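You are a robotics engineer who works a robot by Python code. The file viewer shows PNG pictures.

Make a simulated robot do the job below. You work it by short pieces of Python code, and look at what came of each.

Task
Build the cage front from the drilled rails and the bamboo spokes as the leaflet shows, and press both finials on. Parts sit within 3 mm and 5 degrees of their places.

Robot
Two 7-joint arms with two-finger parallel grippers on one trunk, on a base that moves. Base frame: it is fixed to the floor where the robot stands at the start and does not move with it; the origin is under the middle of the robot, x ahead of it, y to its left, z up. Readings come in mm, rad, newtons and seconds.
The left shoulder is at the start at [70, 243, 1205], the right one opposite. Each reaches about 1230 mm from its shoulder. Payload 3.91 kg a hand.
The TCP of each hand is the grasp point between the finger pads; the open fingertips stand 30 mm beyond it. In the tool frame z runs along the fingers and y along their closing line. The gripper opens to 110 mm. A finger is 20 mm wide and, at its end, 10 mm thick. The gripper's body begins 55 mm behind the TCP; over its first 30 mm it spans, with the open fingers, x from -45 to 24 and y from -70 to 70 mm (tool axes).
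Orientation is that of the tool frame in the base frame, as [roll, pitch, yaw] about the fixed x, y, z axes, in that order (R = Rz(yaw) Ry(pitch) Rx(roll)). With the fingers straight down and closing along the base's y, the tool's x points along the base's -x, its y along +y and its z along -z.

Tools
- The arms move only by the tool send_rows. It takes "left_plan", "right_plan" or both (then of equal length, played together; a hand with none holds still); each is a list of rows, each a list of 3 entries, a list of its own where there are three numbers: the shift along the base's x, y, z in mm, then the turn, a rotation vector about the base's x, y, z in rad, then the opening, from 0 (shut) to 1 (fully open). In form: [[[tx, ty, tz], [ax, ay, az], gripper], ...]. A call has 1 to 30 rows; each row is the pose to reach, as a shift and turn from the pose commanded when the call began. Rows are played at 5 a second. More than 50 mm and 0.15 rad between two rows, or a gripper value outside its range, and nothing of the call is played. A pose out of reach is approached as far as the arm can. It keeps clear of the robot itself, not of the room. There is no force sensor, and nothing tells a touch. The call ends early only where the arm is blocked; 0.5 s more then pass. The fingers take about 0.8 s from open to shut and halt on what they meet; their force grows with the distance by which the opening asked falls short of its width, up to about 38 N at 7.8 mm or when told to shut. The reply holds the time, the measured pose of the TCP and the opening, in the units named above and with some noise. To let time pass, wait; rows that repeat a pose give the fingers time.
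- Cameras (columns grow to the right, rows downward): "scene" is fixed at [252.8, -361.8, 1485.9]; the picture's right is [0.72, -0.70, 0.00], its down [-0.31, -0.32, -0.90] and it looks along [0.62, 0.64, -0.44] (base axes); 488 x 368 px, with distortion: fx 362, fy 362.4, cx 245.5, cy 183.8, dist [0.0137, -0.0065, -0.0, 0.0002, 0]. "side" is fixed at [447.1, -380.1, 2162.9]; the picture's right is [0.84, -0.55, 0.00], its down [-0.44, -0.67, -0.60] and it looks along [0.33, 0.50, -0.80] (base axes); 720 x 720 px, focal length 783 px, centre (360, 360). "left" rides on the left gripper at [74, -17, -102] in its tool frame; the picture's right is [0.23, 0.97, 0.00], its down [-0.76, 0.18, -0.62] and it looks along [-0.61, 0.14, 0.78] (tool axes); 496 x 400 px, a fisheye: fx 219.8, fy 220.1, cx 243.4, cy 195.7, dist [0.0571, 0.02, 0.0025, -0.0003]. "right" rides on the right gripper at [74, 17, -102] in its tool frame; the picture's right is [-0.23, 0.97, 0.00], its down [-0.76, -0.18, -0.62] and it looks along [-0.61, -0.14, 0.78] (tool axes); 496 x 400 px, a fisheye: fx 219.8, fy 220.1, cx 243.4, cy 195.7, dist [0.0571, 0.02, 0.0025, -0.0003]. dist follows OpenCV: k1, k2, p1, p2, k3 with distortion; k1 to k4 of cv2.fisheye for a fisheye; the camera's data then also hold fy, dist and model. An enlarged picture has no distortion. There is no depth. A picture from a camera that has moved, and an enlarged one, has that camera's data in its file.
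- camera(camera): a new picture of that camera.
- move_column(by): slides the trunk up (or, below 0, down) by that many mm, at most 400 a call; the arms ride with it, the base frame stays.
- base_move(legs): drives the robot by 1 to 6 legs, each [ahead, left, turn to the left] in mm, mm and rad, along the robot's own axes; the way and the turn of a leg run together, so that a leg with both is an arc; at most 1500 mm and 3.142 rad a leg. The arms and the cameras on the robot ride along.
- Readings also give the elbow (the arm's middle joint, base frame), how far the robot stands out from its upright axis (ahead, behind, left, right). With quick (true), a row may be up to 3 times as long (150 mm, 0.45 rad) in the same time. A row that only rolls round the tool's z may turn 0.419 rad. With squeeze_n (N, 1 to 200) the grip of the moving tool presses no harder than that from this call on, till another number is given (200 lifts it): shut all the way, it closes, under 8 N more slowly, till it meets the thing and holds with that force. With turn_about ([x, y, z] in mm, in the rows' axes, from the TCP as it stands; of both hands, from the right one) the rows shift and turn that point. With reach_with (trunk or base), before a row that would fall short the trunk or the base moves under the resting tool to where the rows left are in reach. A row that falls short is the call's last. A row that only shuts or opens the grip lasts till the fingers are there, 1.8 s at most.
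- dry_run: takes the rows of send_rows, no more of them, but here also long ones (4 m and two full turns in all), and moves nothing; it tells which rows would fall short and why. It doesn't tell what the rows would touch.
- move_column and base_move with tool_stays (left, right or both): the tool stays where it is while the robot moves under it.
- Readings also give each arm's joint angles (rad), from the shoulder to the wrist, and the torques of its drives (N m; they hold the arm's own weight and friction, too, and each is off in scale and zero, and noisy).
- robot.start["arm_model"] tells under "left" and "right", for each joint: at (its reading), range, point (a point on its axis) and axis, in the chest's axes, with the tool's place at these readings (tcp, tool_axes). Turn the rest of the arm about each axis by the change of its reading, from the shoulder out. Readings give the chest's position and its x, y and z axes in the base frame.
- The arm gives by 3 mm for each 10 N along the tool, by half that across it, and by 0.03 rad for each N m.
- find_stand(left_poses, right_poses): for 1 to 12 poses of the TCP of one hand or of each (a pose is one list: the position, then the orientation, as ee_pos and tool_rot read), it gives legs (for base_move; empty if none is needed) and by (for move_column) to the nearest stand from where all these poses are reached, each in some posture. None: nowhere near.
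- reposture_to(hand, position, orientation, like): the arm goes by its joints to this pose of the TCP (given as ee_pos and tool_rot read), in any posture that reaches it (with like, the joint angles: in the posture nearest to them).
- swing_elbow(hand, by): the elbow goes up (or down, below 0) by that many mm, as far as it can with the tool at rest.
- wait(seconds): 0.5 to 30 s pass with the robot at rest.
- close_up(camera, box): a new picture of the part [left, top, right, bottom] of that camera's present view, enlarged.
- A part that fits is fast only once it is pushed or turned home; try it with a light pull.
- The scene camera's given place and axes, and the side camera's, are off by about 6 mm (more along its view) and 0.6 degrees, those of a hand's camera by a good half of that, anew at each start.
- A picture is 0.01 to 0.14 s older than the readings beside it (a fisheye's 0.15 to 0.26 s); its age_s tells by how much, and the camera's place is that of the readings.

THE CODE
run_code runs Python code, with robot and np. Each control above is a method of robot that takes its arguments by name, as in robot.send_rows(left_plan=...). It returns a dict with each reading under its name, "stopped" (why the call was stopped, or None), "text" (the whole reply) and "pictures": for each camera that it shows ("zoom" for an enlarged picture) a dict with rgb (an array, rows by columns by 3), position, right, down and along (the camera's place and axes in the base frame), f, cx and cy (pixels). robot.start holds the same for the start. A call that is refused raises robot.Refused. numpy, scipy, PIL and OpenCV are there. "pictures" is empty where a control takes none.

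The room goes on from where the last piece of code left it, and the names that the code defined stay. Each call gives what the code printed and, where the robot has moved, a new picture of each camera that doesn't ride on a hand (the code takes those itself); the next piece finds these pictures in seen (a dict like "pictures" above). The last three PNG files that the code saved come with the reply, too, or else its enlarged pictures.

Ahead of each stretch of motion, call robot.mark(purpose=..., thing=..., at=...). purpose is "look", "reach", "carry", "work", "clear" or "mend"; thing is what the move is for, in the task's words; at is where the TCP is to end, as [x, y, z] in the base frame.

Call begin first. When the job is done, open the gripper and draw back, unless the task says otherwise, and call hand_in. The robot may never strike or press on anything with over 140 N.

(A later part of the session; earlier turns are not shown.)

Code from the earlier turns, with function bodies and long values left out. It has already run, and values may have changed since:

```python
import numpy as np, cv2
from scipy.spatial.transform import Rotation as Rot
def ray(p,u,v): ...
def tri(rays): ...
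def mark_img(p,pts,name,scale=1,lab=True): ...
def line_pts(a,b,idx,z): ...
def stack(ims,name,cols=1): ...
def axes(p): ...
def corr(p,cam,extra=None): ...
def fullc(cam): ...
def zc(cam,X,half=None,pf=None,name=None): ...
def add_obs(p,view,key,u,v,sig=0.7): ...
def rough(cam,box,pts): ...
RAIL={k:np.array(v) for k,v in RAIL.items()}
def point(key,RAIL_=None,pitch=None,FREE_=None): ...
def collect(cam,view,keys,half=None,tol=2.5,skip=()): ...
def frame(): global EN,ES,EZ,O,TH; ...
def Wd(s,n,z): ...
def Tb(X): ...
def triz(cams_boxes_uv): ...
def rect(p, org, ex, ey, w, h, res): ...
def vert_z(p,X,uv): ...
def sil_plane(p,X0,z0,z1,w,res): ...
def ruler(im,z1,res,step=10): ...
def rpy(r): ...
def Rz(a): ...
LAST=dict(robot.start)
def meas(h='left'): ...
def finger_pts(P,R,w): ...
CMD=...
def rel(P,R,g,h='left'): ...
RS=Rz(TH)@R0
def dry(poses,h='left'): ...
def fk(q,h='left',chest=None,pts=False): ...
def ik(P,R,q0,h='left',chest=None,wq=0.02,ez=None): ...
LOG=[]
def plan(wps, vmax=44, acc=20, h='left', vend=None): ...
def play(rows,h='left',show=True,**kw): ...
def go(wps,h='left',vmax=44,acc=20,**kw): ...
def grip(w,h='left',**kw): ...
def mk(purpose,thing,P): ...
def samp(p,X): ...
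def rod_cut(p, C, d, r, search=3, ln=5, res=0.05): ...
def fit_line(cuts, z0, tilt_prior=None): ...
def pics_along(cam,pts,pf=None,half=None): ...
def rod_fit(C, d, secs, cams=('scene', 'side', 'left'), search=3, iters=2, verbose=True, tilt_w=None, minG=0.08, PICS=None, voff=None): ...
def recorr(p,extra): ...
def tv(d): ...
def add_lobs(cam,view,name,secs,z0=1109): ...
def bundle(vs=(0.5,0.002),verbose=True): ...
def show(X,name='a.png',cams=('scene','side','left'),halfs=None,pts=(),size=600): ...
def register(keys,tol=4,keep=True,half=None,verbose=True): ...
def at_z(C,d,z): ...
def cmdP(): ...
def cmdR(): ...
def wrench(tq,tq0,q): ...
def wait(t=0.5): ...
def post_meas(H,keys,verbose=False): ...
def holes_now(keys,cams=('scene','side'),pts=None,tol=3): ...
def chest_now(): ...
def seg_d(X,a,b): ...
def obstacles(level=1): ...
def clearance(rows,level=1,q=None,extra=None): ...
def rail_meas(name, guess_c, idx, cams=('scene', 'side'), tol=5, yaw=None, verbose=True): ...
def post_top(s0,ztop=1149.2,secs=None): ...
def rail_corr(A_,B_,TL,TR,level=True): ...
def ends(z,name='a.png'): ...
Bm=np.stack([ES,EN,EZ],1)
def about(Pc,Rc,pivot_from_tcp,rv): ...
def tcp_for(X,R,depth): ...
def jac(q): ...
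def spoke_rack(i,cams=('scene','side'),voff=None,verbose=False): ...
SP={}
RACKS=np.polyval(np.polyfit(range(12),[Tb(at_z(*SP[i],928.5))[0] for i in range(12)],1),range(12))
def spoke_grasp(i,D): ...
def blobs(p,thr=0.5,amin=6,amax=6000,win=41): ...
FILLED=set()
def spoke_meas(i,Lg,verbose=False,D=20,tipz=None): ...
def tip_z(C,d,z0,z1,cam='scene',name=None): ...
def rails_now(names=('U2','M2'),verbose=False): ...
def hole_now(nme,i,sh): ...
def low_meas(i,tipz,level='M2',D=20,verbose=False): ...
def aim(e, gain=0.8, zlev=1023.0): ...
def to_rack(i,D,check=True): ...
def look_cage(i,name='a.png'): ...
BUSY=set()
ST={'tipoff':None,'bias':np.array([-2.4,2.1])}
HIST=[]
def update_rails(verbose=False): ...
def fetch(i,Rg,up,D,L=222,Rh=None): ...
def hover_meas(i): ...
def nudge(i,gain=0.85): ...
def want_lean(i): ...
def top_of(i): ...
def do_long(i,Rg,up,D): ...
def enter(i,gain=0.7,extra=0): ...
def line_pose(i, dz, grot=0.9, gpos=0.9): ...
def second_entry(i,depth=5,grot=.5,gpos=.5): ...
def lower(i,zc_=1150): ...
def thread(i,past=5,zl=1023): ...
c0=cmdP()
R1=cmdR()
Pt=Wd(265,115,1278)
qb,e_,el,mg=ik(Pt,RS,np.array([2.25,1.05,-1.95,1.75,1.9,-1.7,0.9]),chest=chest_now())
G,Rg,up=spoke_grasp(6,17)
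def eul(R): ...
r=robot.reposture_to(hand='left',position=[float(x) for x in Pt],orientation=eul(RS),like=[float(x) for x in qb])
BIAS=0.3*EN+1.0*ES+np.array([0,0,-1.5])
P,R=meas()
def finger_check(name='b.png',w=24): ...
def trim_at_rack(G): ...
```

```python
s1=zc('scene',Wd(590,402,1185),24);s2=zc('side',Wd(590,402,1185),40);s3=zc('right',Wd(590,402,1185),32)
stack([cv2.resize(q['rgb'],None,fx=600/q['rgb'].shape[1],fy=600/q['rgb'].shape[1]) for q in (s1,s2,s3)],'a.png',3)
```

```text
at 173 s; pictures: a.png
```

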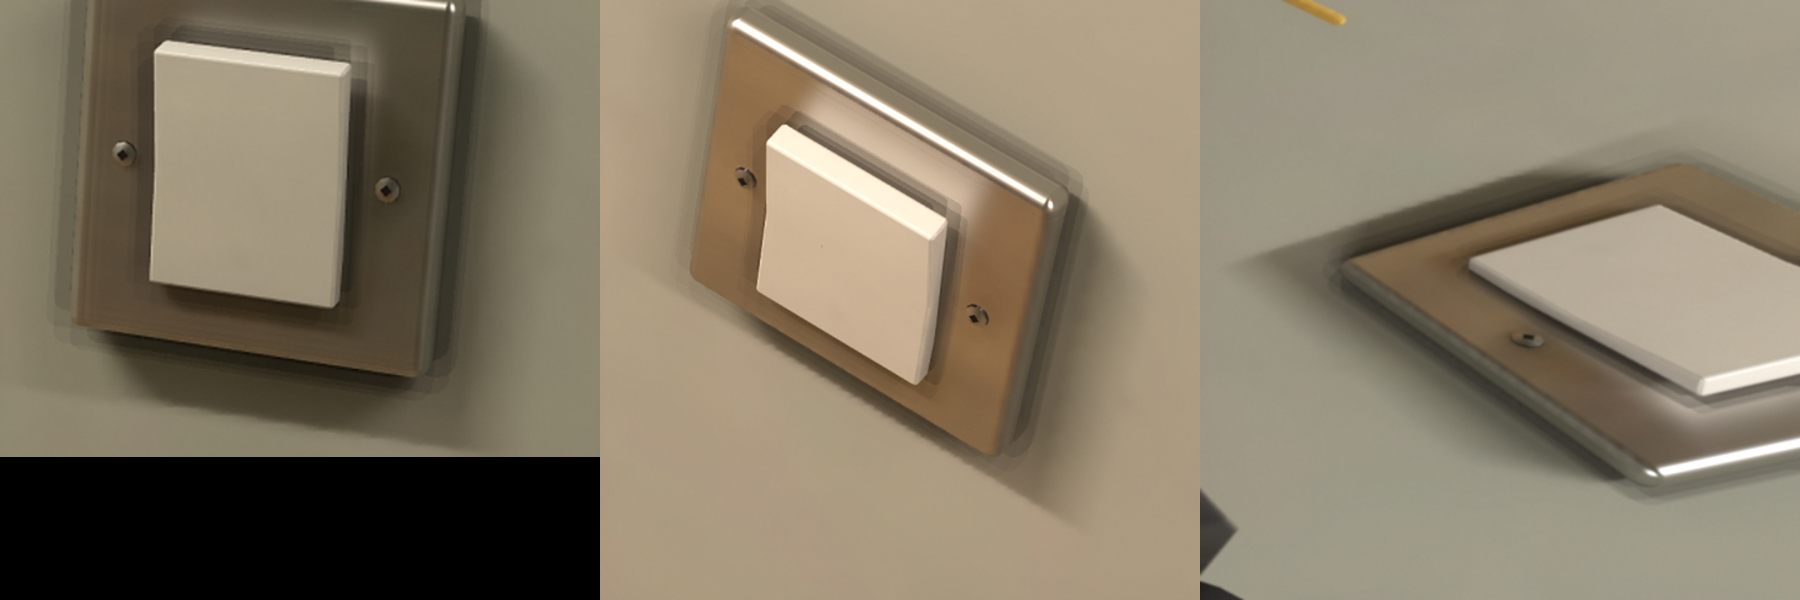

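```python
k1=488/600;k2=720/600
for a,b in [((155,54),(767-600,143)),((343,77),(931-600,239)),((333,306),(916-600,383)),((387,190),(977-600,315))]:
    X,e=tri([ray(s1,a[0]*k1,a[1]*k1),ray(s2,b[0]*k2,b[1]*k2)]);print(Tb(X).round(1),np.round(e,1))
def spoke_grasp(i,D):
    C,d=SP[i];long_=Tb(C)[2]>1100;ln=(tv(d)[1]+3)/1000 if long_ else 0.03;ztop=1124.6 if long_ else 1015
    Rg=Rot.from_rotvec(-ln*ES).as_matrix()@RS;up=-Rg[:,2]
    top=Wd(RACKS[i],319.4+ln*(ztop-928.5),ztop)
    return top+up*(25-D),Rg,up
def lower(i,zc_=1151):
    a=line_pose(i,cmdP()[2]-zc_,0.4,0.5)
    go([(a[0],a[1],0)],vmax=22,acc=8)
BIAS=0.8*EN-0.5*ES+np.array([0,0,-1.3])
G,Rg,up=to_rack(7,17);FILLED.add(9);trim_at_rack(G)
stack([top_of(j) for j in sorted(FILLED)],'c.png',len(FILLED))
ST['bias']=np.array([-0.3,-0.3])
print(do_long(10,Rg,up,17));print(LAST['left_elbow'])
```

```text
[ 557.8  389.4 1223.7] [0. 0.]
[ 600.9  389.4 1223.9] [0.2 0.2]
[ 601.   395.9 1170.5] [0.1 0.1]
[ 610.1  399.4 1197.4] [0.1 0.1]
min clearance forearm/body/camera/fingers [177. 104. 125.  52.] ik err 0.0 q end [ 1.89  0.6  -1.92  1.14  1.9  -1.56  0.79]
t 177.9 rows 15 tcp [ 471.6  326.4 1132.4] err [ 0.9 -0.4  1.1] rot mrad [ 2. -4. -2.] w 24.3 q [ 1.89  0.61 -1.92  1.16  1.89 -1.54  0.8 ] chest 1204.1
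finger centre - aim [ 0.4 -0.6 -0.2]
t 179.6 rows 1 tcp [ 471.3  326.5 1132.4] err [ 0.6 -0.3  1.1] rot mrad [ 2. -6. -4.] w 1.9 q [ 1.89  0.61 -1.91  1.16  1.89 -1.54  0.79] chest 1204.1
{'U2': ([0.8, 0.44], [402.41, -0.35]), 'M2': ([0.93, 0.27], [402.54, -0.03])}
t 183.7 rows 19 tcp [ 309.1   -0.4 1358.2] err [-0.3  0.1  0.2] rot mrad [-6. -2. -4.] w 2.4 q [ 2.35  1.1  -1.82  1.94  2.06 -1.86  1.16] chest 1203.1
wait t 184.2 err [-0.1  0.3  0.7]
spoke at hole [ 0.41 -1.1 ] lean [ 0.1 -2. ] at pads [ 0.9 -1.5]
tip above rail (by readings) 4.2 cmd-spoke [-0.71  0.8 ]
t 185.6 rows 5 tcp [ 308.9   -0.4 1350.9] err [-0.2 -0.7  1.7] rot mrad [-6. -2. -4.] w 2.4 q [ 2.34  1.1  -1.82  1.94  2.05 -1.85  1.16] chest 1203.1
spoke at hole [-0.06  0.15] lean [-0.1 -2.5] at pads [ 0.7 -0.2]
lag 0.9 entered
t 188.0 rows 11 tcp [ 308.    -1.3 1248.5] err [-1.1 -1.7  0.5] rot mrad [-6. -1. -4.] w 2.4 q [ 2.26  1.17 -1.88  2.06  1.95 -1.73  1.17] chest 1204.0
spoke at M2 [-0.21  0.32] in upper hole [-0.32 -0.35] lean [ -2.4 -10.6] rail shifts {'U2': [-0.06, -0.02, 0.01], 'M2': [-0.05, 0.1, 0.12]}
lag -1.2 through
t 189.9 rows 8 tcp [ 309.     0.5 1151.7] err [-0.4 -0.7  0.7] rot mrad [-2. -1. -4.] w 2.4 q [ 2.14  1.2  -1.93  2.13  1.83 -1.61  1.18] chest 1205.3
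True
[268.0, 734.1, 1317.0]
at 190 s; pictures: scene, side, c.png, a.png
```

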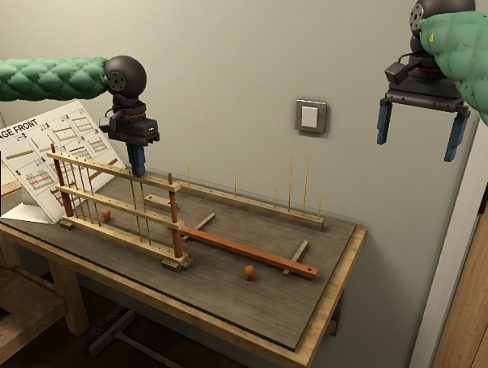

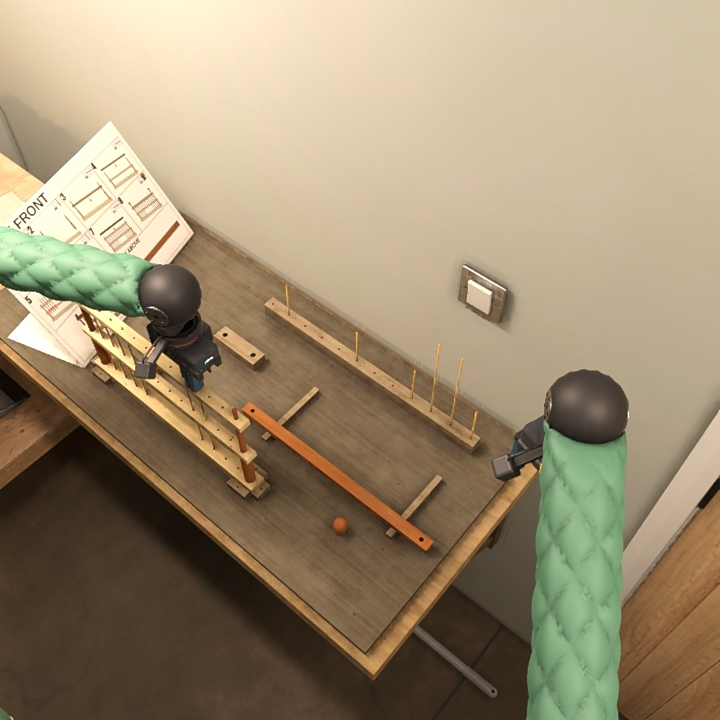

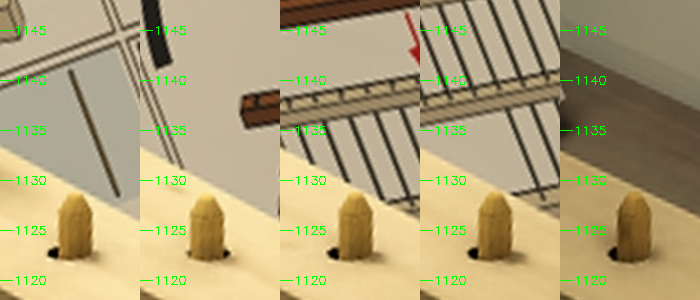

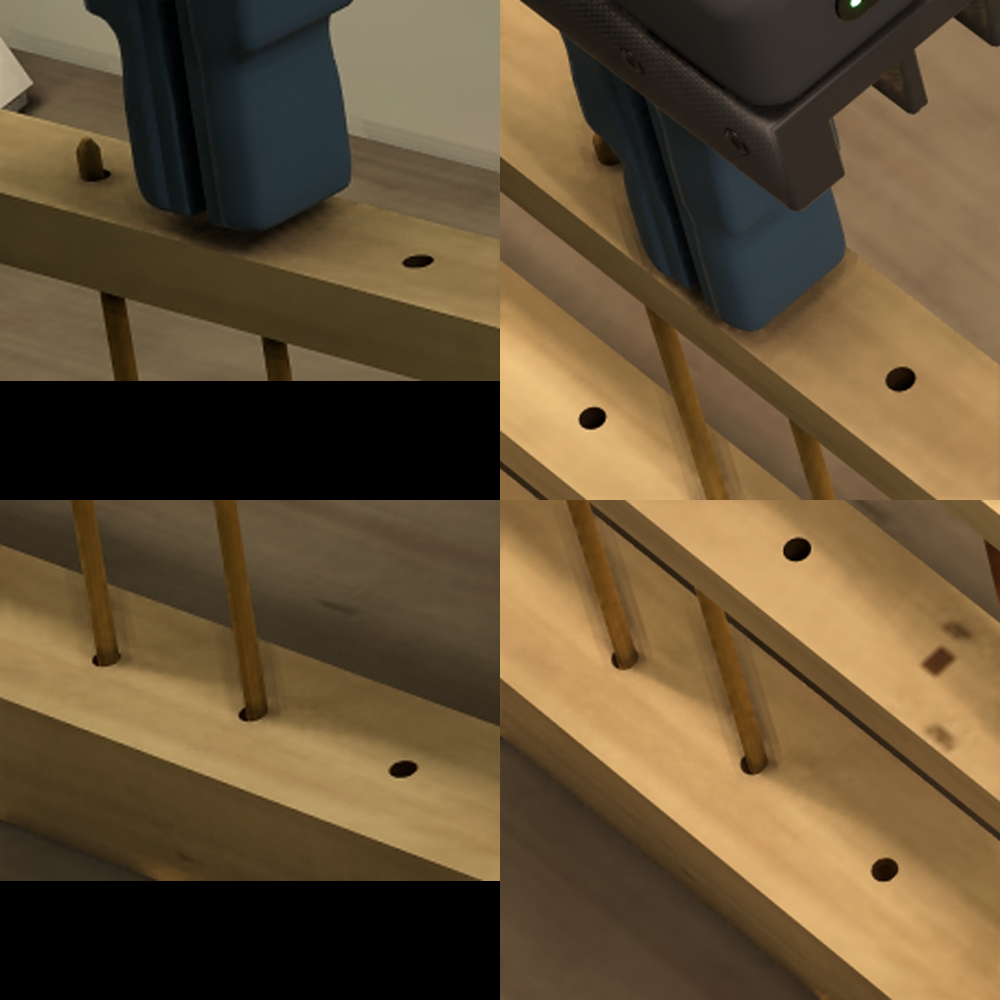

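```python
P,R=meas()
pts=[P+R@np.array([x,y,z]) for x in(-45,-55) for y in(-20,20) for z in(-55,-85,-115,-145)]
ps=show(P+R@[-20,0,-110],'a.png',cams=('scene','side'),halfs={'scene':45,'side':60},size=800,pts=pts)
```

```text
at 190 s; pictures: a.png
```

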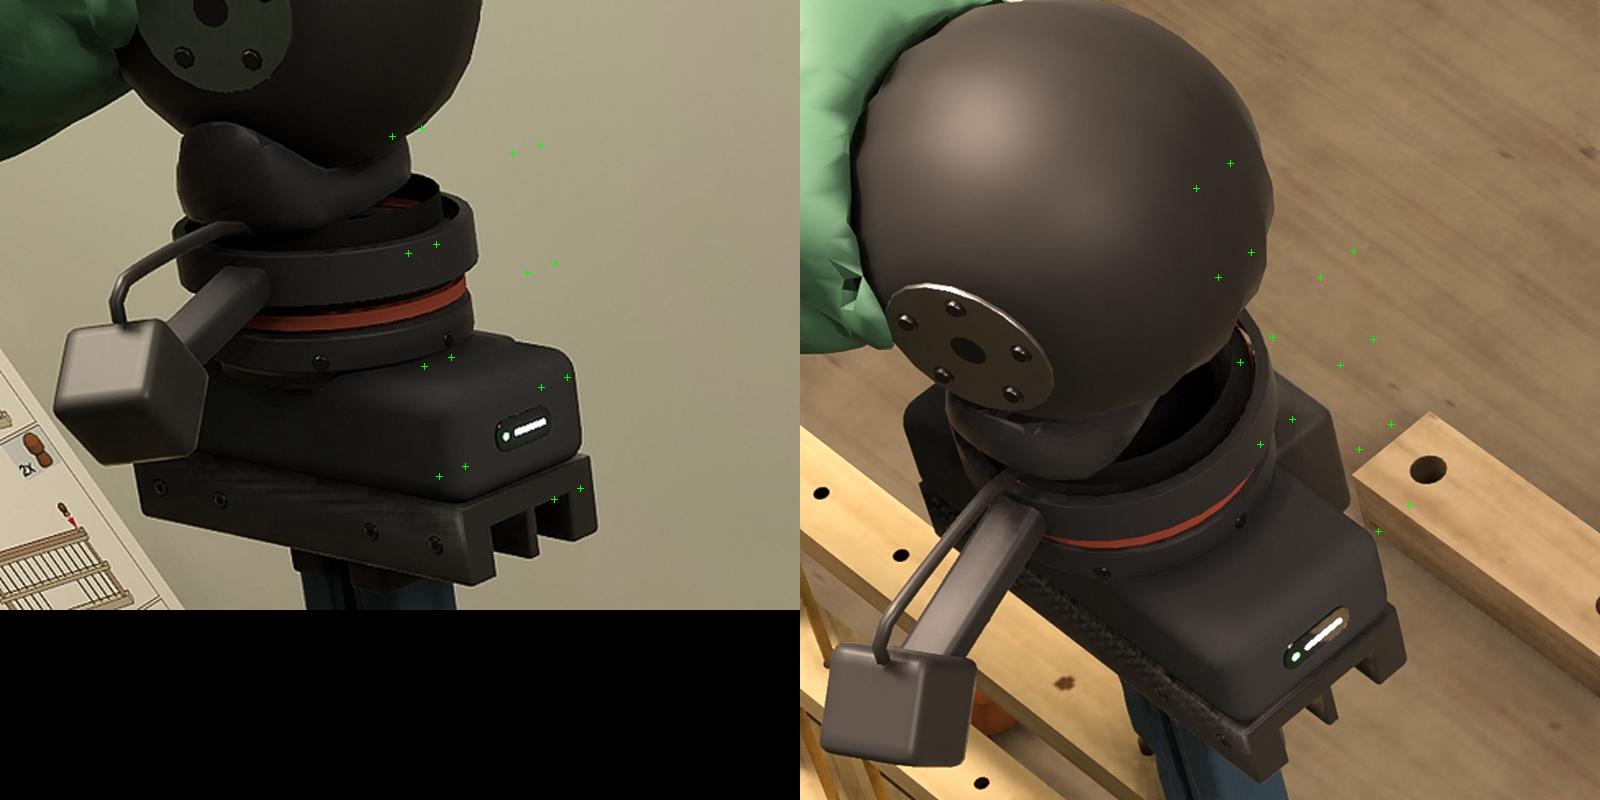

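```python
SP[10]=(SP[10][0],(lambda v:v/np.linalg.norm(v))(EZ-0.012*ES+0.026*EN))
G,Rg,up=to_rack(9,17);FILLED.add(10);trim_at_rack(G)
stack([top_of(j) for j in sorted(FILLED)],'c.png',len(FILLED))
ST['bias']=np.array([-0.5,0.3])
print(do_long(11,Rg,up,17));print(LAST['left_elbow'])
```

```text
min clearance forearm/body/camera/fingers [180. 103. 126.  52.] ik err 0.0 q end [ 1.86  0.46 -1.89  1.05  1.91 -1.55  0.84]
t 195.3 rows 16 tcp [ 562.6  325.2 1131.7] err [ 0.3 -0.9  0.4] rot mrad [-2. -2. -1.] w 23.0 q [ 1.87  0.47 -1.9   1.07  1.91 -1.55  0.84] chest 1204.7
finger centre - aim [-0.2 -1.1 -0.9]
t 196.8 rows 1 tcp [ 562.8  326.2 1131.3] err [0.5 0.2 0. ] rot mrad [-0.  1. -4.] w 2.4 q [ 1.87  0.47 -1.9   1.07  1.91 -1.55  0.84] chest 1204.7
{'U2': ([0.9, 0.36], [402.51, -0.46]), 'M2': ([0.93, 0.08], [402.54, -0.37])}
t 201.7 rows 20 tcp [ 340.1    1.8 1358.3] err [-0.1  1.8  1.4] rot mrad [1. 2. 1.] w 2.1 q [ 2.35  1.05 -1.83  1.93  2.07 -1.82  1.19] chest 1205.8
wait t 202.2 err [-0.7  2.9  2.2]
spoke at hole [-0.31  2.09] lean [0.2 4.4] at pads [ 0.9 -0.1]
tip above rail (by readings) 5.7 cmd-spoke [-0.19 -1.79]
t 202.9 rows 2 tcp [ 340.2   -1.4 1355. ] err [-0.3  0.3  0.6] rot mrad [2. 2. 1.] w 2.1 q [ 2.35  1.05 -1.83  1.94  2.07 -1.82  1.2 ] chest 1205.8
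wait t 203.4 err [-0.4  0.6  0.7]
spoke at hole [-0.08 -1.63] lean [1.9 3.2] at pads [ 1.  -0.1]
tip above rail (by readings) 1.7 cmd-spoke [-0.17  0.26]
t 204.1 rows 2 tcp [ 340.2   -1.2 1354.7] err [-0.3 -0.5  0.8] rot mrad [ 1. -1.  1.] w 2.1 q [ 2.35  1.05 -1.83  1.94  2.07 -1.82  1.2 ] chest 1205.8
wait t 204.6 err [-0.3 -0.5  0.8]
spoke at hole [ 0.39 -1.81] lean [-1.6  5.5] at pads [0.5 0.3]
tip above rail (by readings) 1.3 cmd-spoke [-0.6   1.41]
False
[289.9, 694.3, 1409.0]
at 205 s; pictures: scene, side, c.png, a.png, b.png
```

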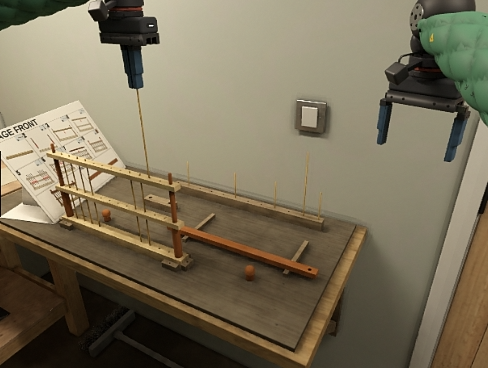

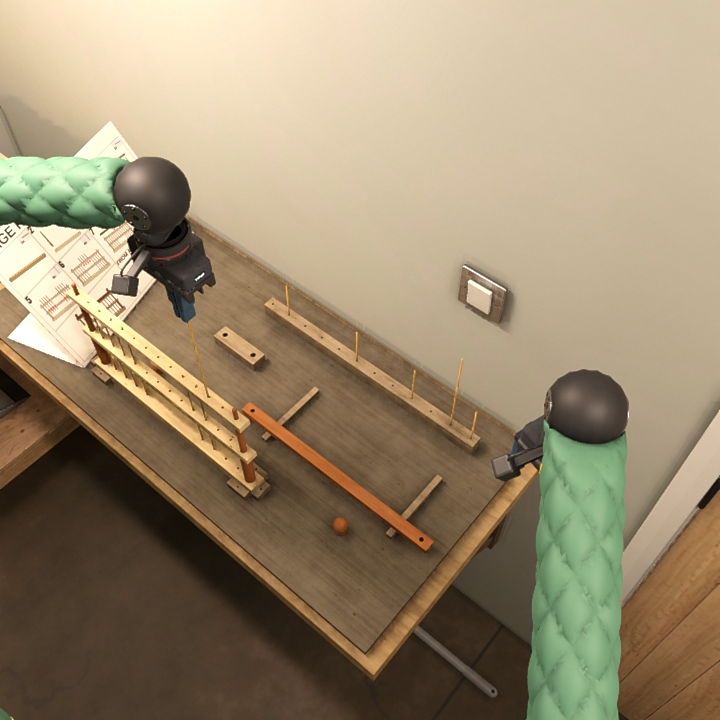

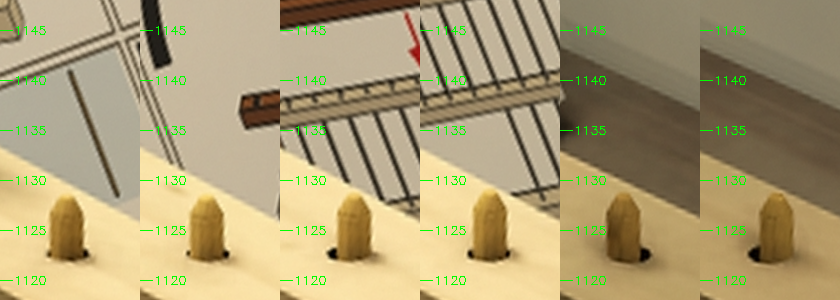

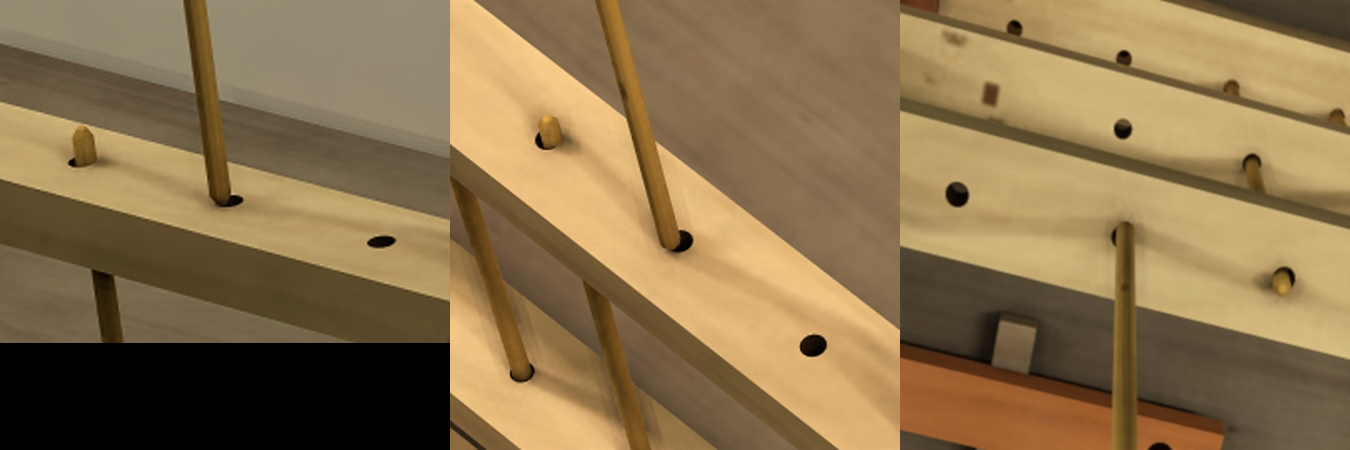

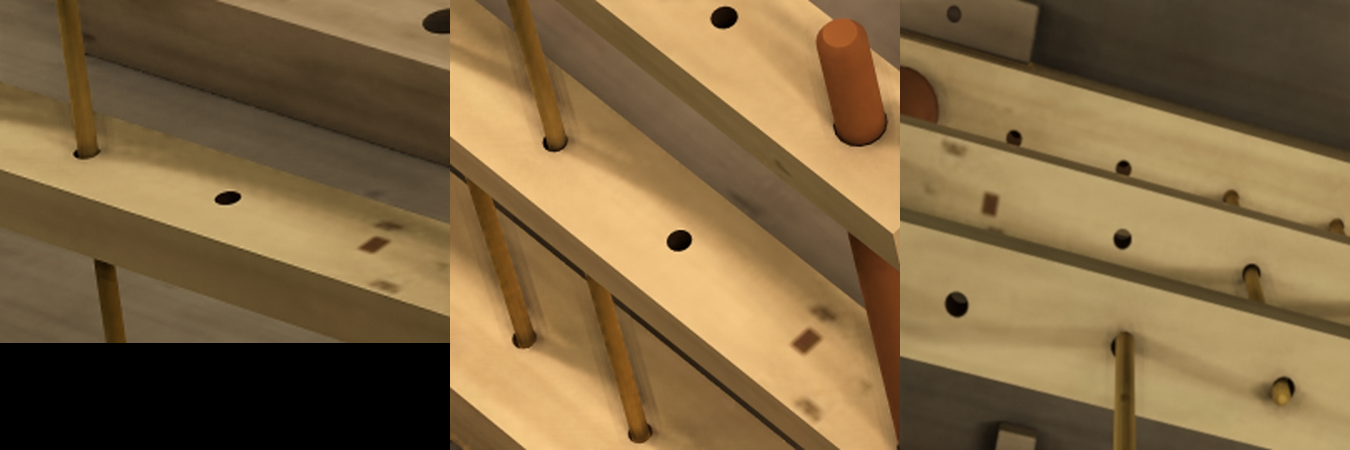

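```python
C,d,e,vo=spoke_meas(11,222,True,D=17,tipz=1123)
mk('mend','long spoke',meas()[0]+[0,0,3])
c0=cmdP();R1=cmdR()
play([(c0+[0,0,2.5],R1,0),(c0+[0,0,3.5]+0.9*EN,R1,0)]);wait(0.5)
C,d,e,vo=spoke_meas(11,222,True,D=17,tipz=1126);ST.update(C=C,d=d,e=e)
tz=tip_z(C,d,1123.3,1136);print(tz,meas()[0][2]-ST['tipoff'])
ps=show(point(('U2',11))+[0,0,5],halfs={'scene':14,'side':20,'left':20},size=450)
```

```text
left36 3 res [0.07 0.07 0.04] off [ 0.   -0.93 -0.76] [2.3 0.8 0.5]
  scene [(-214, 0.09, 1.65), (-183, 0.06, 1.62), (-152, 0.1, 1.62), (-121, 0.1, 1.62), (-90, 0.05, 1.62), (-59, 0.04, 1.62), (-29, -0.01, 1.62)]
  side [(-214, -0.02, 1.62), (-183, -0.09, 1.6), (-152, -0.11, 1.62), (-121, -0.05, 1.67), (-90, -0.01, 1.6), (-59, -0.03, 1.57)]
  left [(-214, -0.16, 1.97), (-183, 0.23, 1.55), (-152, -0.2, 1.45), (-90, 0.06, 1.72), (-59, -0.09, 1.65)]
spoke at hole [ 0.31 -1.74] lean [-1.6  5.5] at pads [0.4 0.4]
t 205.3 rows 2 tcp [ 340.2    0.9 1357.8] err [-0.3  0.7  0.4] rot mrad [ 1. -1.  1.] w 2.1 q [ 2.35  1.05 -1.83  1.93  2.07 -1.82  1.19] chest 1205.8
wait t 205.8 err [-0.4  0.5  0.3]
left37 3 res [0.05 0.06 0.02] off [ 0.41 -0.3  -0.16] [ 1.  -0.7  0.3]
  scene [(-216, 0.0, 1.65), (-185, 0.05, 1.6), (-154, -0.01, 1.6), (-122, 0.01, 1.62), (-91, -0.02, 1.65), (-60, -0.03, 1.6), (-29, 0.09, 1.62)]
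  side [(-216, -0.02, 1.62), (-185, 0.04, 1.52), (-154, -0.01, 1.52), (-122, -0.03, 1.65), (-91, -0.02, 1.6), (-60, -0.02, 1.6)]
  left [(-216, 0.08, 1.57), (-185, -0.1, 1.77), (-154, -0.26, 1.45), (-122, 0.14, 1.47), (-91, 0.06, 1.72), (-60, -0.07, 1.62)]
spoke at hole [0.91 0.28] lean [0.1 4.3] at pads [1.5 0.3]
1125.7000000000094 1127.1000000000001
at 206 s; pictures: scene, side, a.png
```

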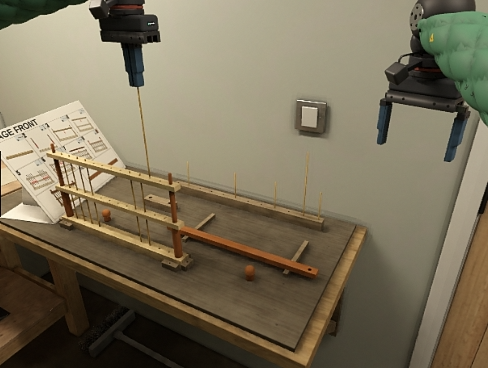

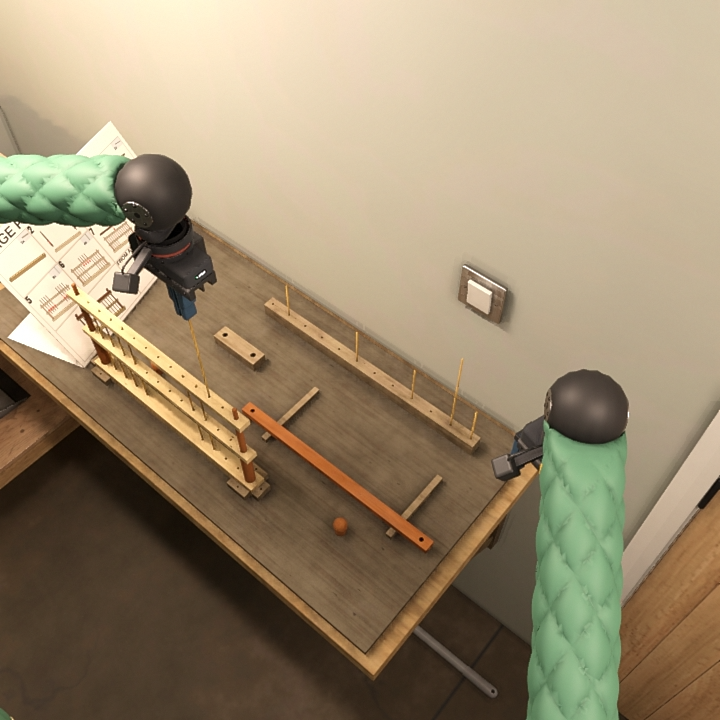

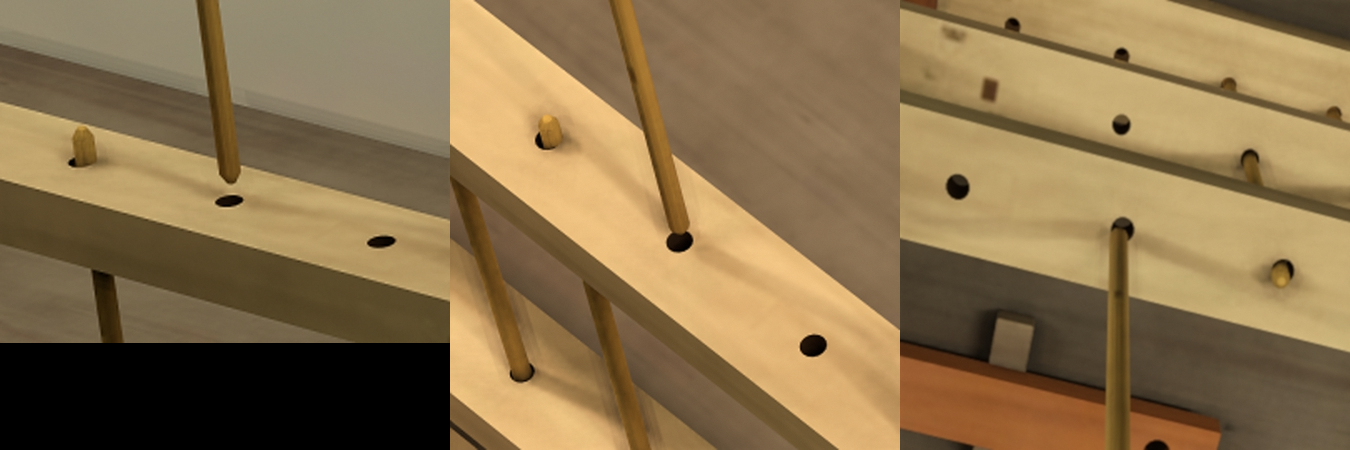

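```python
ST['tipoff']=meas()[0][2]-1125.9;ST['h']=3.2
if enter(11,0.6) and thread(11): lower(11);look_cage(11)
else: show(point(('U2',11))+[0,0,5],halfs={'scene':14,'side':20,'left':20},size=450);show(point(('M2',11))+[0,0,5],'b.png',halfs={'scene':14,'side':20,'left':20},size=450)
```

```text
t 206.9 rows 4 tcp [ 341.     0.9 1350.4] err [1.  0.9 0.7] rot mrad [ 1. -1.  1.] w 2.1 q [ 2.34  1.05 -1.83  1.94  2.06 -1.82  1.2 ] chest 1205.8
spoke at hole [-0.08 -0.12] lean [4.2 0.8] at pads [ 0.7 -1.1]
lag 0.4 entered
t 209.5 rows 11 tcp [ 338.8   -0.3 1249.4] err [-0.4 -0.2  0.3] rot mrad [1. 5. 1.] w 2.1 q [ 2.25  1.11 -1.89  2.05  1.96 -1.7   1.22] chest 1204.3
spoke at M2 [-0.31 -0.31] in upper hole [0.   0.11] lean [2.4 6.2] rail shifts {'U2': [-0.08, 0.12, 0.13], 'M2': [-0.04, -0.05, 0.04]}
lag -0.4 through
t 211.4 rows 8 tcp [ 339.9   -1.  1152.8] err [ 0.7 -0.4  1.8] rot mrad [-1. -3.  0.] w 2.1 q [ 2.14  1.15 -1.94  2.13  1.83 -1.58  1.23] chest 1204.3
at 211 s; pictures: scene, side, a.png
```

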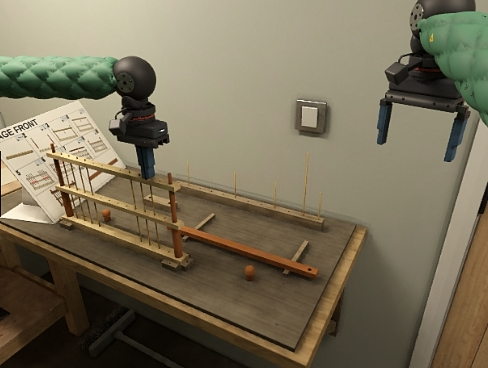

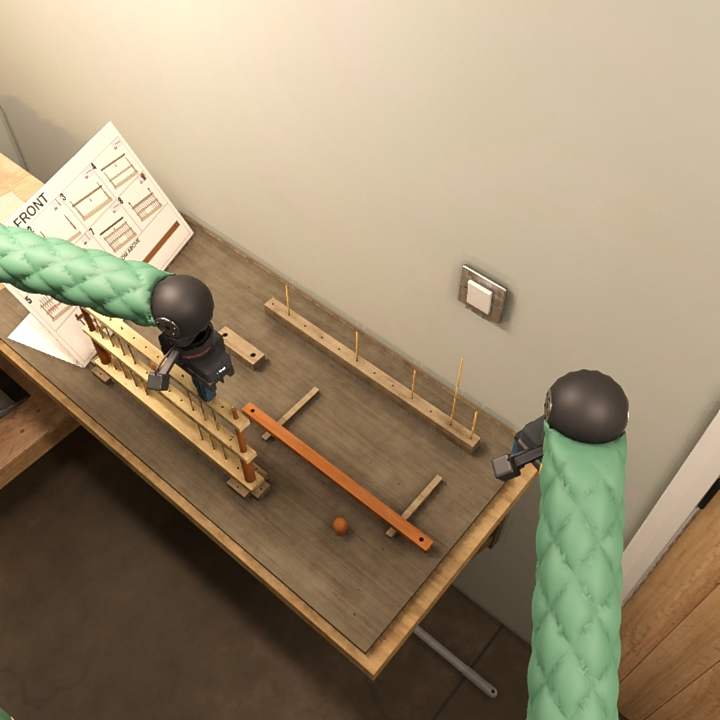

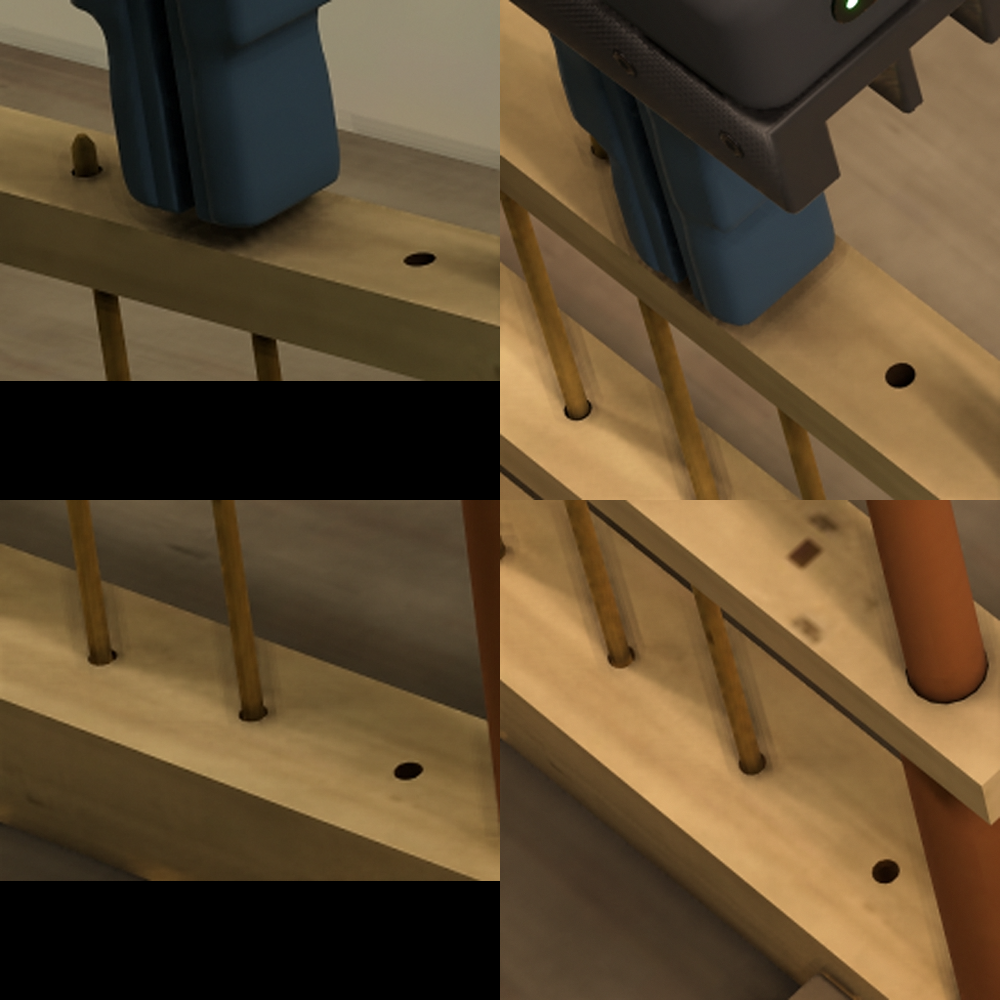

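```python
def hand_keys(i,own=('M2','B2')):
    ks=[(a,j) for a in('U2','M2') for j in range(1,13) if j not in FILLED and j!=i and abs(j-i)<8]
    ks+=[(a,i) for a in own if not(a=='B2' and 4<i<9)]
    return [k for k in ks if k not in(('M2',12),('U2',8))]+[('C',0),('C',13)][:1 if i<10 else 2]
def spoke_meas(i,Lg,verbose=False,D=20,tipz=None):
    P,R=meas();HU=point(('U2',i))
    vo=register(hand_keys(i),keep=False,verbose=verbose,tol=4.5,half=45)
    top=P+R@[0.3,0,25-D];d0=-R[:,2];zt=top[2]-Lg if tipz is None else tipz
    lo=max(zt+7,HU[2]+9);hi=top[2]-D-12
    secs=[(z-top[2],1.63) for z in np.linspace(lo,hi,8)]
    C,d=rod_fit(top,d0,secs,voff=vo,verbose=verbose,search=5 if Lg>150 else 4,iters=3)
    e=Tb(at_z(C,d,HU[2]))-Tb(HU);print('spoke at hole',e[:2].round(2),'lean',tv(d).round(1),'at pads',(Tb(at_z(C,d,P[2]))-Tb(P))[:2].round(1))
    return C,d,e,vo
def hover_meas(i,verbose=False):
    HU=point(('U2',i));tz=meas()[0][2]-ST['tipoff']
    C,d,e,vo=spoke_meas(i,ST['L'],verbose,D=ST['D'],tipz=tz)
    tv_=tip_z(C,d,max(tz-4,HU[2]+1),tz+5)+0.2
    if abs(tv_-tz)<3.5: ST['tipoff']+=tz-tv_;tz=tv_
    b=(cmdP()-at_z(C,d,HU[2]))@Bm;HIST.append((i,b[:2].round(2),tv(d).round(1)))
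    print('tip above rail %.1f (seen %.1f)'%(tz-HU[2],tv_-HU[2]),'cmd-spoke',b[:2].round(2));ST.update(C=C,d=d,e=e,h=tz-HU[2]);return e
def nudge(i,gain=0.85):
    e=ST['e'];sh=-gain*(e[0]*ES+e[1]*EN);dz=max(ST['h']-4,0);c0=cmdP();R1=cmdR()
    play([(c0+sh*f+[0,0,-dz*g],R1,0) for f,g in ((.6,.5),(1,1))]);wait(0.5);return hover_meas(i)
def fetch(i,Rg,up,D,L=222,Rh=None):
    Rh=RS if Rh is None else Rh
    r=grip(0,squeeze_n=14);assert 0.8<r['left_width']<4.5,r['left_width']
    ST['tipoff']=meas()[0][2]-899.5;ST['D']=D;ST['L']=L;BUSY.clear()
    update_rails();BUSY.add(i)
    HU=point(('U2',i));Ph=HU+[0,0,ST['tipoff']+6-1]+ST['bias'][0]*ES+ST['bias'][1]*EN
    c0=cmdP();ds=np.clip((c0-Ph)@ES*0.3,-90,90)
    rows=plan([(c0+up*60,Rg,0,25,22),(Ph+120*EN+[0,0,46]+ds*ES,Rh,0,70),(Ph+[0,0,40],Rh,0,14),(Ph,Rh,0,0,9)],vmax=42,acc=14)
    t=robot.dry_run(left_plan=[rel(*x) for x in rows])['text'];assert 'every row' in t,t
    mk('carry','long spoke' if L>150 else 'short spoke',HU+[0,0,27])
    play(rows);wait(0.5)
    return hover_meas(i,True)
G,Rg,up=to_rack(10,17);FILLED.add(11);trim_at_rack(G)
ST['bias']=np.array([-0.5,0.2])
e=fetch(12,Rg,up,17)
ps=show(point(('U2',12))+[0,0,5],halfs={'scene':14,'side':20,'left':20},size=450)
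```

```text
min clearance forearm/body/camera/fingers [167. 103. 126.  37.] ik err 0.0 q end [ 1.85  0.38 -1.89  0.99  1.92 -1.56  0.85]
t 216.5 rows 16 tcp [ 608.1  326.7 1131.3] err [-0.1  0.6  0. ] rot mrad [-3.  3.  1.] w 24.2 q [ 1.85  0.39 -1.89  1.    1.92 -1.55  0.86] chest 1203.7
finger centre - aim [-0.6  0.4 -1.3]
t 218.2 rows 1 tcp [ 607.8  326.5 1131.6] err [-0.3  0.3  0.3] rot mrad [-2. -2.  3.] w 1.7 q [ 1.86  0.39 -1.9   1.    1.93 -1.54  0.86] chest 1207.1
{'U2': ([0.48, 0.36], [402.09, -0.05]), 'M2': ([0.88, 0.18], [402.48, -0.43])}
t 223.3 rows 21 tcp [ 370.6    0.3 1361.1] err [-0.   0.1  1.2] rot mrad [-1. -2.  2.] w 2.3 q [ 2.34  1.   -1.82  1.92  2.09 -1.8   1.23] chest 1204.2
wait t 223.8 err [-0.2  0.   1.2]
left40 9 res [0.08 0.06 0.04 0.05 0.04 0.1  0.11 0.05 0.02] off [-1.03 -0.19  0.23] [-0.2  1.8 -1.4]
  scene [(-217, -0.02, 1.65), (-190, 0.01, 1.62), (-163, -0.02, 1.6), (-136, -0.04, 1.62), (-109, 0.0, 1.62), (-82, 0.0, 1.62), (-55, 0.0, 1.62), (-29, 0.08, 1.6)]
  side [(-217, 0.05, 1.62), (-190, 0.01, 1.67), (-163, -0.04, 1.57), (-136, 0.01, 1.57), (-109, 0.03, 1.6), (-82, -0.02, 1.6), (-55, -0.04, 1.57)]
  left [(-217, 0.02, 1.62), (-190, 0.01, 1.57), (-163, -0.34, 1.37), (-136, 0.03, 1.75), (-109, 0.23, 1.45), (-82, -0.05, 1.62), (-55, 0.02, 1.65), (-29, -0.84, 2.0)]
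spoke at hole [ 0.75 -0.42] lean [0.5 2.2] at pads [ 1.5 -0.1]
tip above rail 6.7 (seen 6.7) cmd-spoke [-1.25  0.62]
at 224 s; pictures: scene, side, a.png
```

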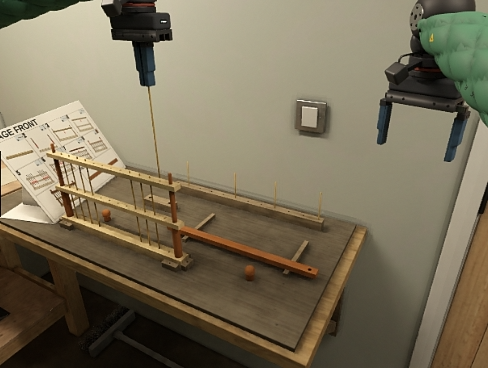

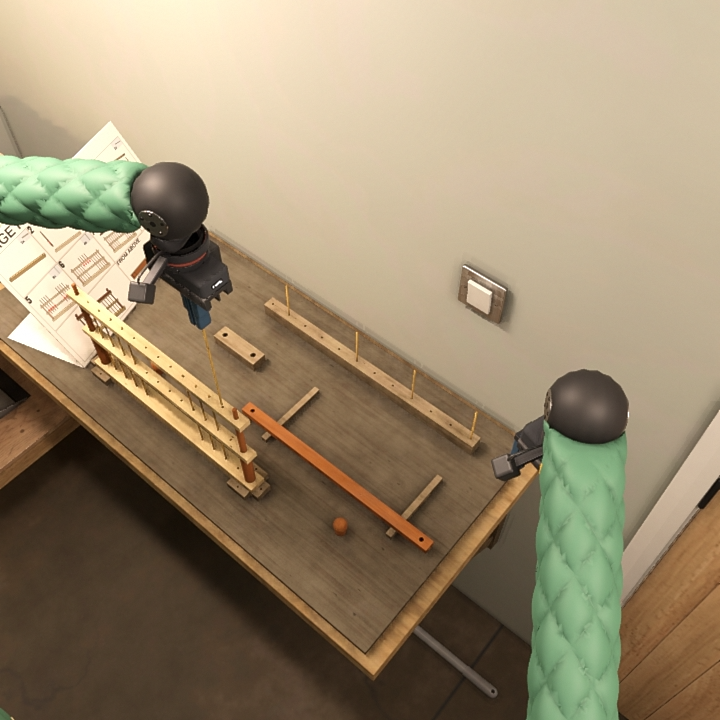

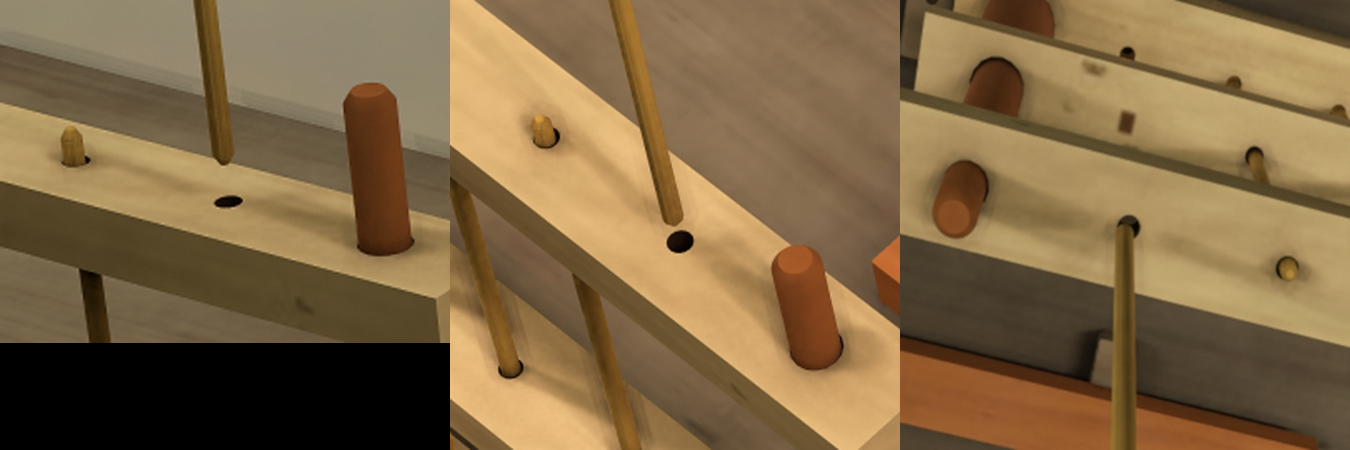

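```python
def low_meas(i,tipz,level='M2',D=20,verbose=False):
    P,R=meas();sh=rails_now(verbose=verbose);sv={}
    for k in sh:
        a,b=hole_now(k,0,sh),hole_now(k,13,sh);sv[k]=(RAIL[k].copy(),np.array([*a,np.arctan2(*(b-a)[1::-1])]))
    for k in sh: RAIL[k]=sv[k][1]
    try:
        vo=register(hand_keys(i,own=('B2',)),keep=False,verbose=verbose,tol=4.5,half=50)
        H=point((level,i));HU=point(('U2',i))
        zs=[z for z in np.arange(1134,P[2]-36,22)]+[z for z in (1070,1058,1046,1036,975,960,945) if z>tipz+6]
        C,d=rod_fit(HU,EZ,[(z-HU[2],1.62) for z in zs],voff=vo,verbose=verbose,search=3,iters=3)
        e=Tb(at_z(C,d,H[2]))-Tb(H);eu=Tb(C)-Tb(HU)
    finally:
        for k in sh: RAIL[k]=sv[k][0]
    print('spoke at',level,e[:2].round(2),'in upper hole',eu[:2].round(2),'lean',tv(d).round(1),'rail shifts',{k:np.round(v,2).tolist() for k,v in sh.items()})
    return C,d,e,sh
def to_middle(i,above=3.5):
    tz=meas()[0][2]-ST['tipoff'];a=line_pose(i,tz-(1023+above),0.85,0.8)
    go([(a[0],a[1],0)],vmax=22,acc=8);wait(0.5)
    C,d,e,sh=low_meas(i,1027,D=ST['D']);ST.update(C=C,d=d,e=e);return e
if enter(12): e=to_middle(12)
ps=show(point(('M2',12))+[0,0,5],halfs={'scene':14,'side':20,'left':20},size=450)
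```

```text
t 225.5 rows 6 tcp [ 370.7   -0.4 1348.7] err [ 0.5 -0.8  0.1] rot mrad [-1. -2.  2.] w 2.3 q [ 2.34  1.   -1.84  1.93  2.08 -1.78  1.23] chest 1204.5
spoke at hole [-0.01 -0.7 ] lean [-2.3  4.2] at pads [0.  0.6]
lag -1.2 entered
t 227.5 rows 8 tcp [ 370.9    2.  1258.7] err [0.7 1.3 0.7] rot mrad [-1. -0.  2.] w 2.3 q [ 2.25  1.05 -1.88  2.03  1.98 -1.68  1.25] chest 1202.6
wait t 228.0 err [0.7 1.4 0.7]
spoke at M2 [-0.31  0.37] in upper hole [0.05 0.62] lean [-0.3  6.4] rail shifts {'U2': [0.01, 0.04, 0.02], 'M2': [0.0, 0.04, -0.01]}
at 228 s; pictures: scene, side, a.png
```

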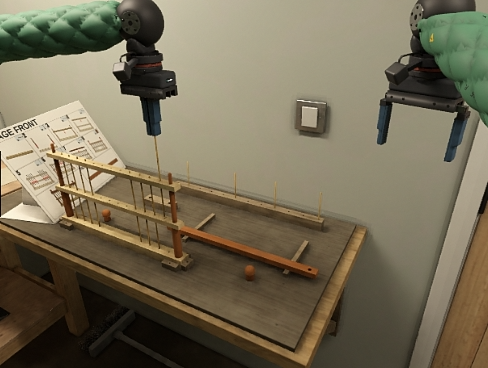

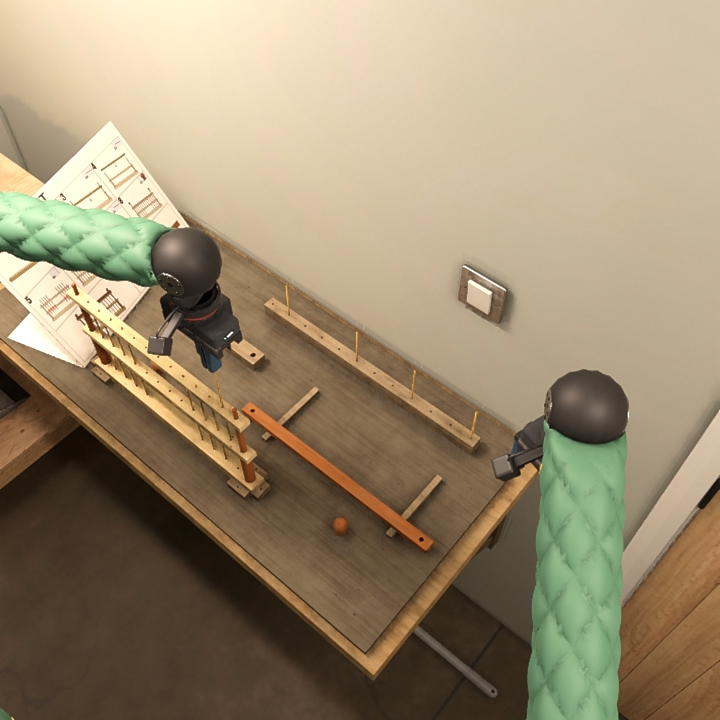

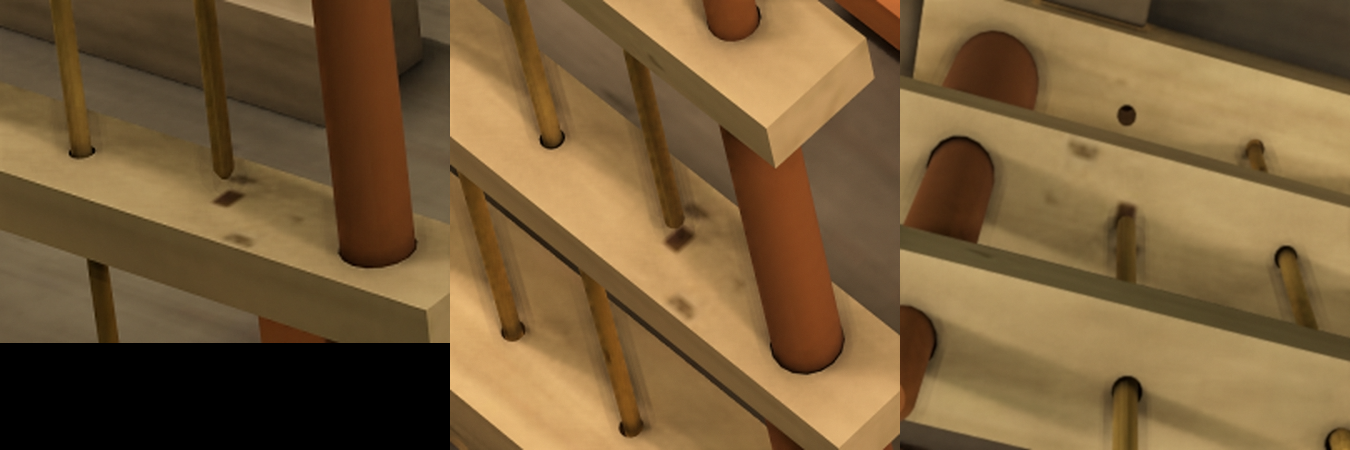

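```python
ok=second_entry(12,4,grot=.2,gpos=.3)
ps=show(point(('M2',12))+[0,0,0],halfs={'scene':14,'side':20,'left':20},size=450)
print(wrench(LOG[-1][6],LOG[-2][6],LOG[-1][5]))
```

```text
t 229.1 rows 4 tcp [ 370.9    0.8 1249.7] err [ 0.9  0.5 -0.2] rot mrad [-2.  1.  2.] w 2.3 q [ 2.24  1.05 -1.88  2.04  1.98 -1.67  1.25] chest 1202.6
spoke at M2 [-0.51 -0.21] in upper hole [-0.28  0.  ] lean [-1.8  5.6] rail shifts {'U2': [0.0, -0.02, -0.03], 'M2': [0.01, 0.0, -0.02]}
lag -0.9 through
(array([-0.683, -0.822,  0.813]), array([0.166, 0.333, 0.369]))
at 229 s; pictures: scene, side, a.png
```

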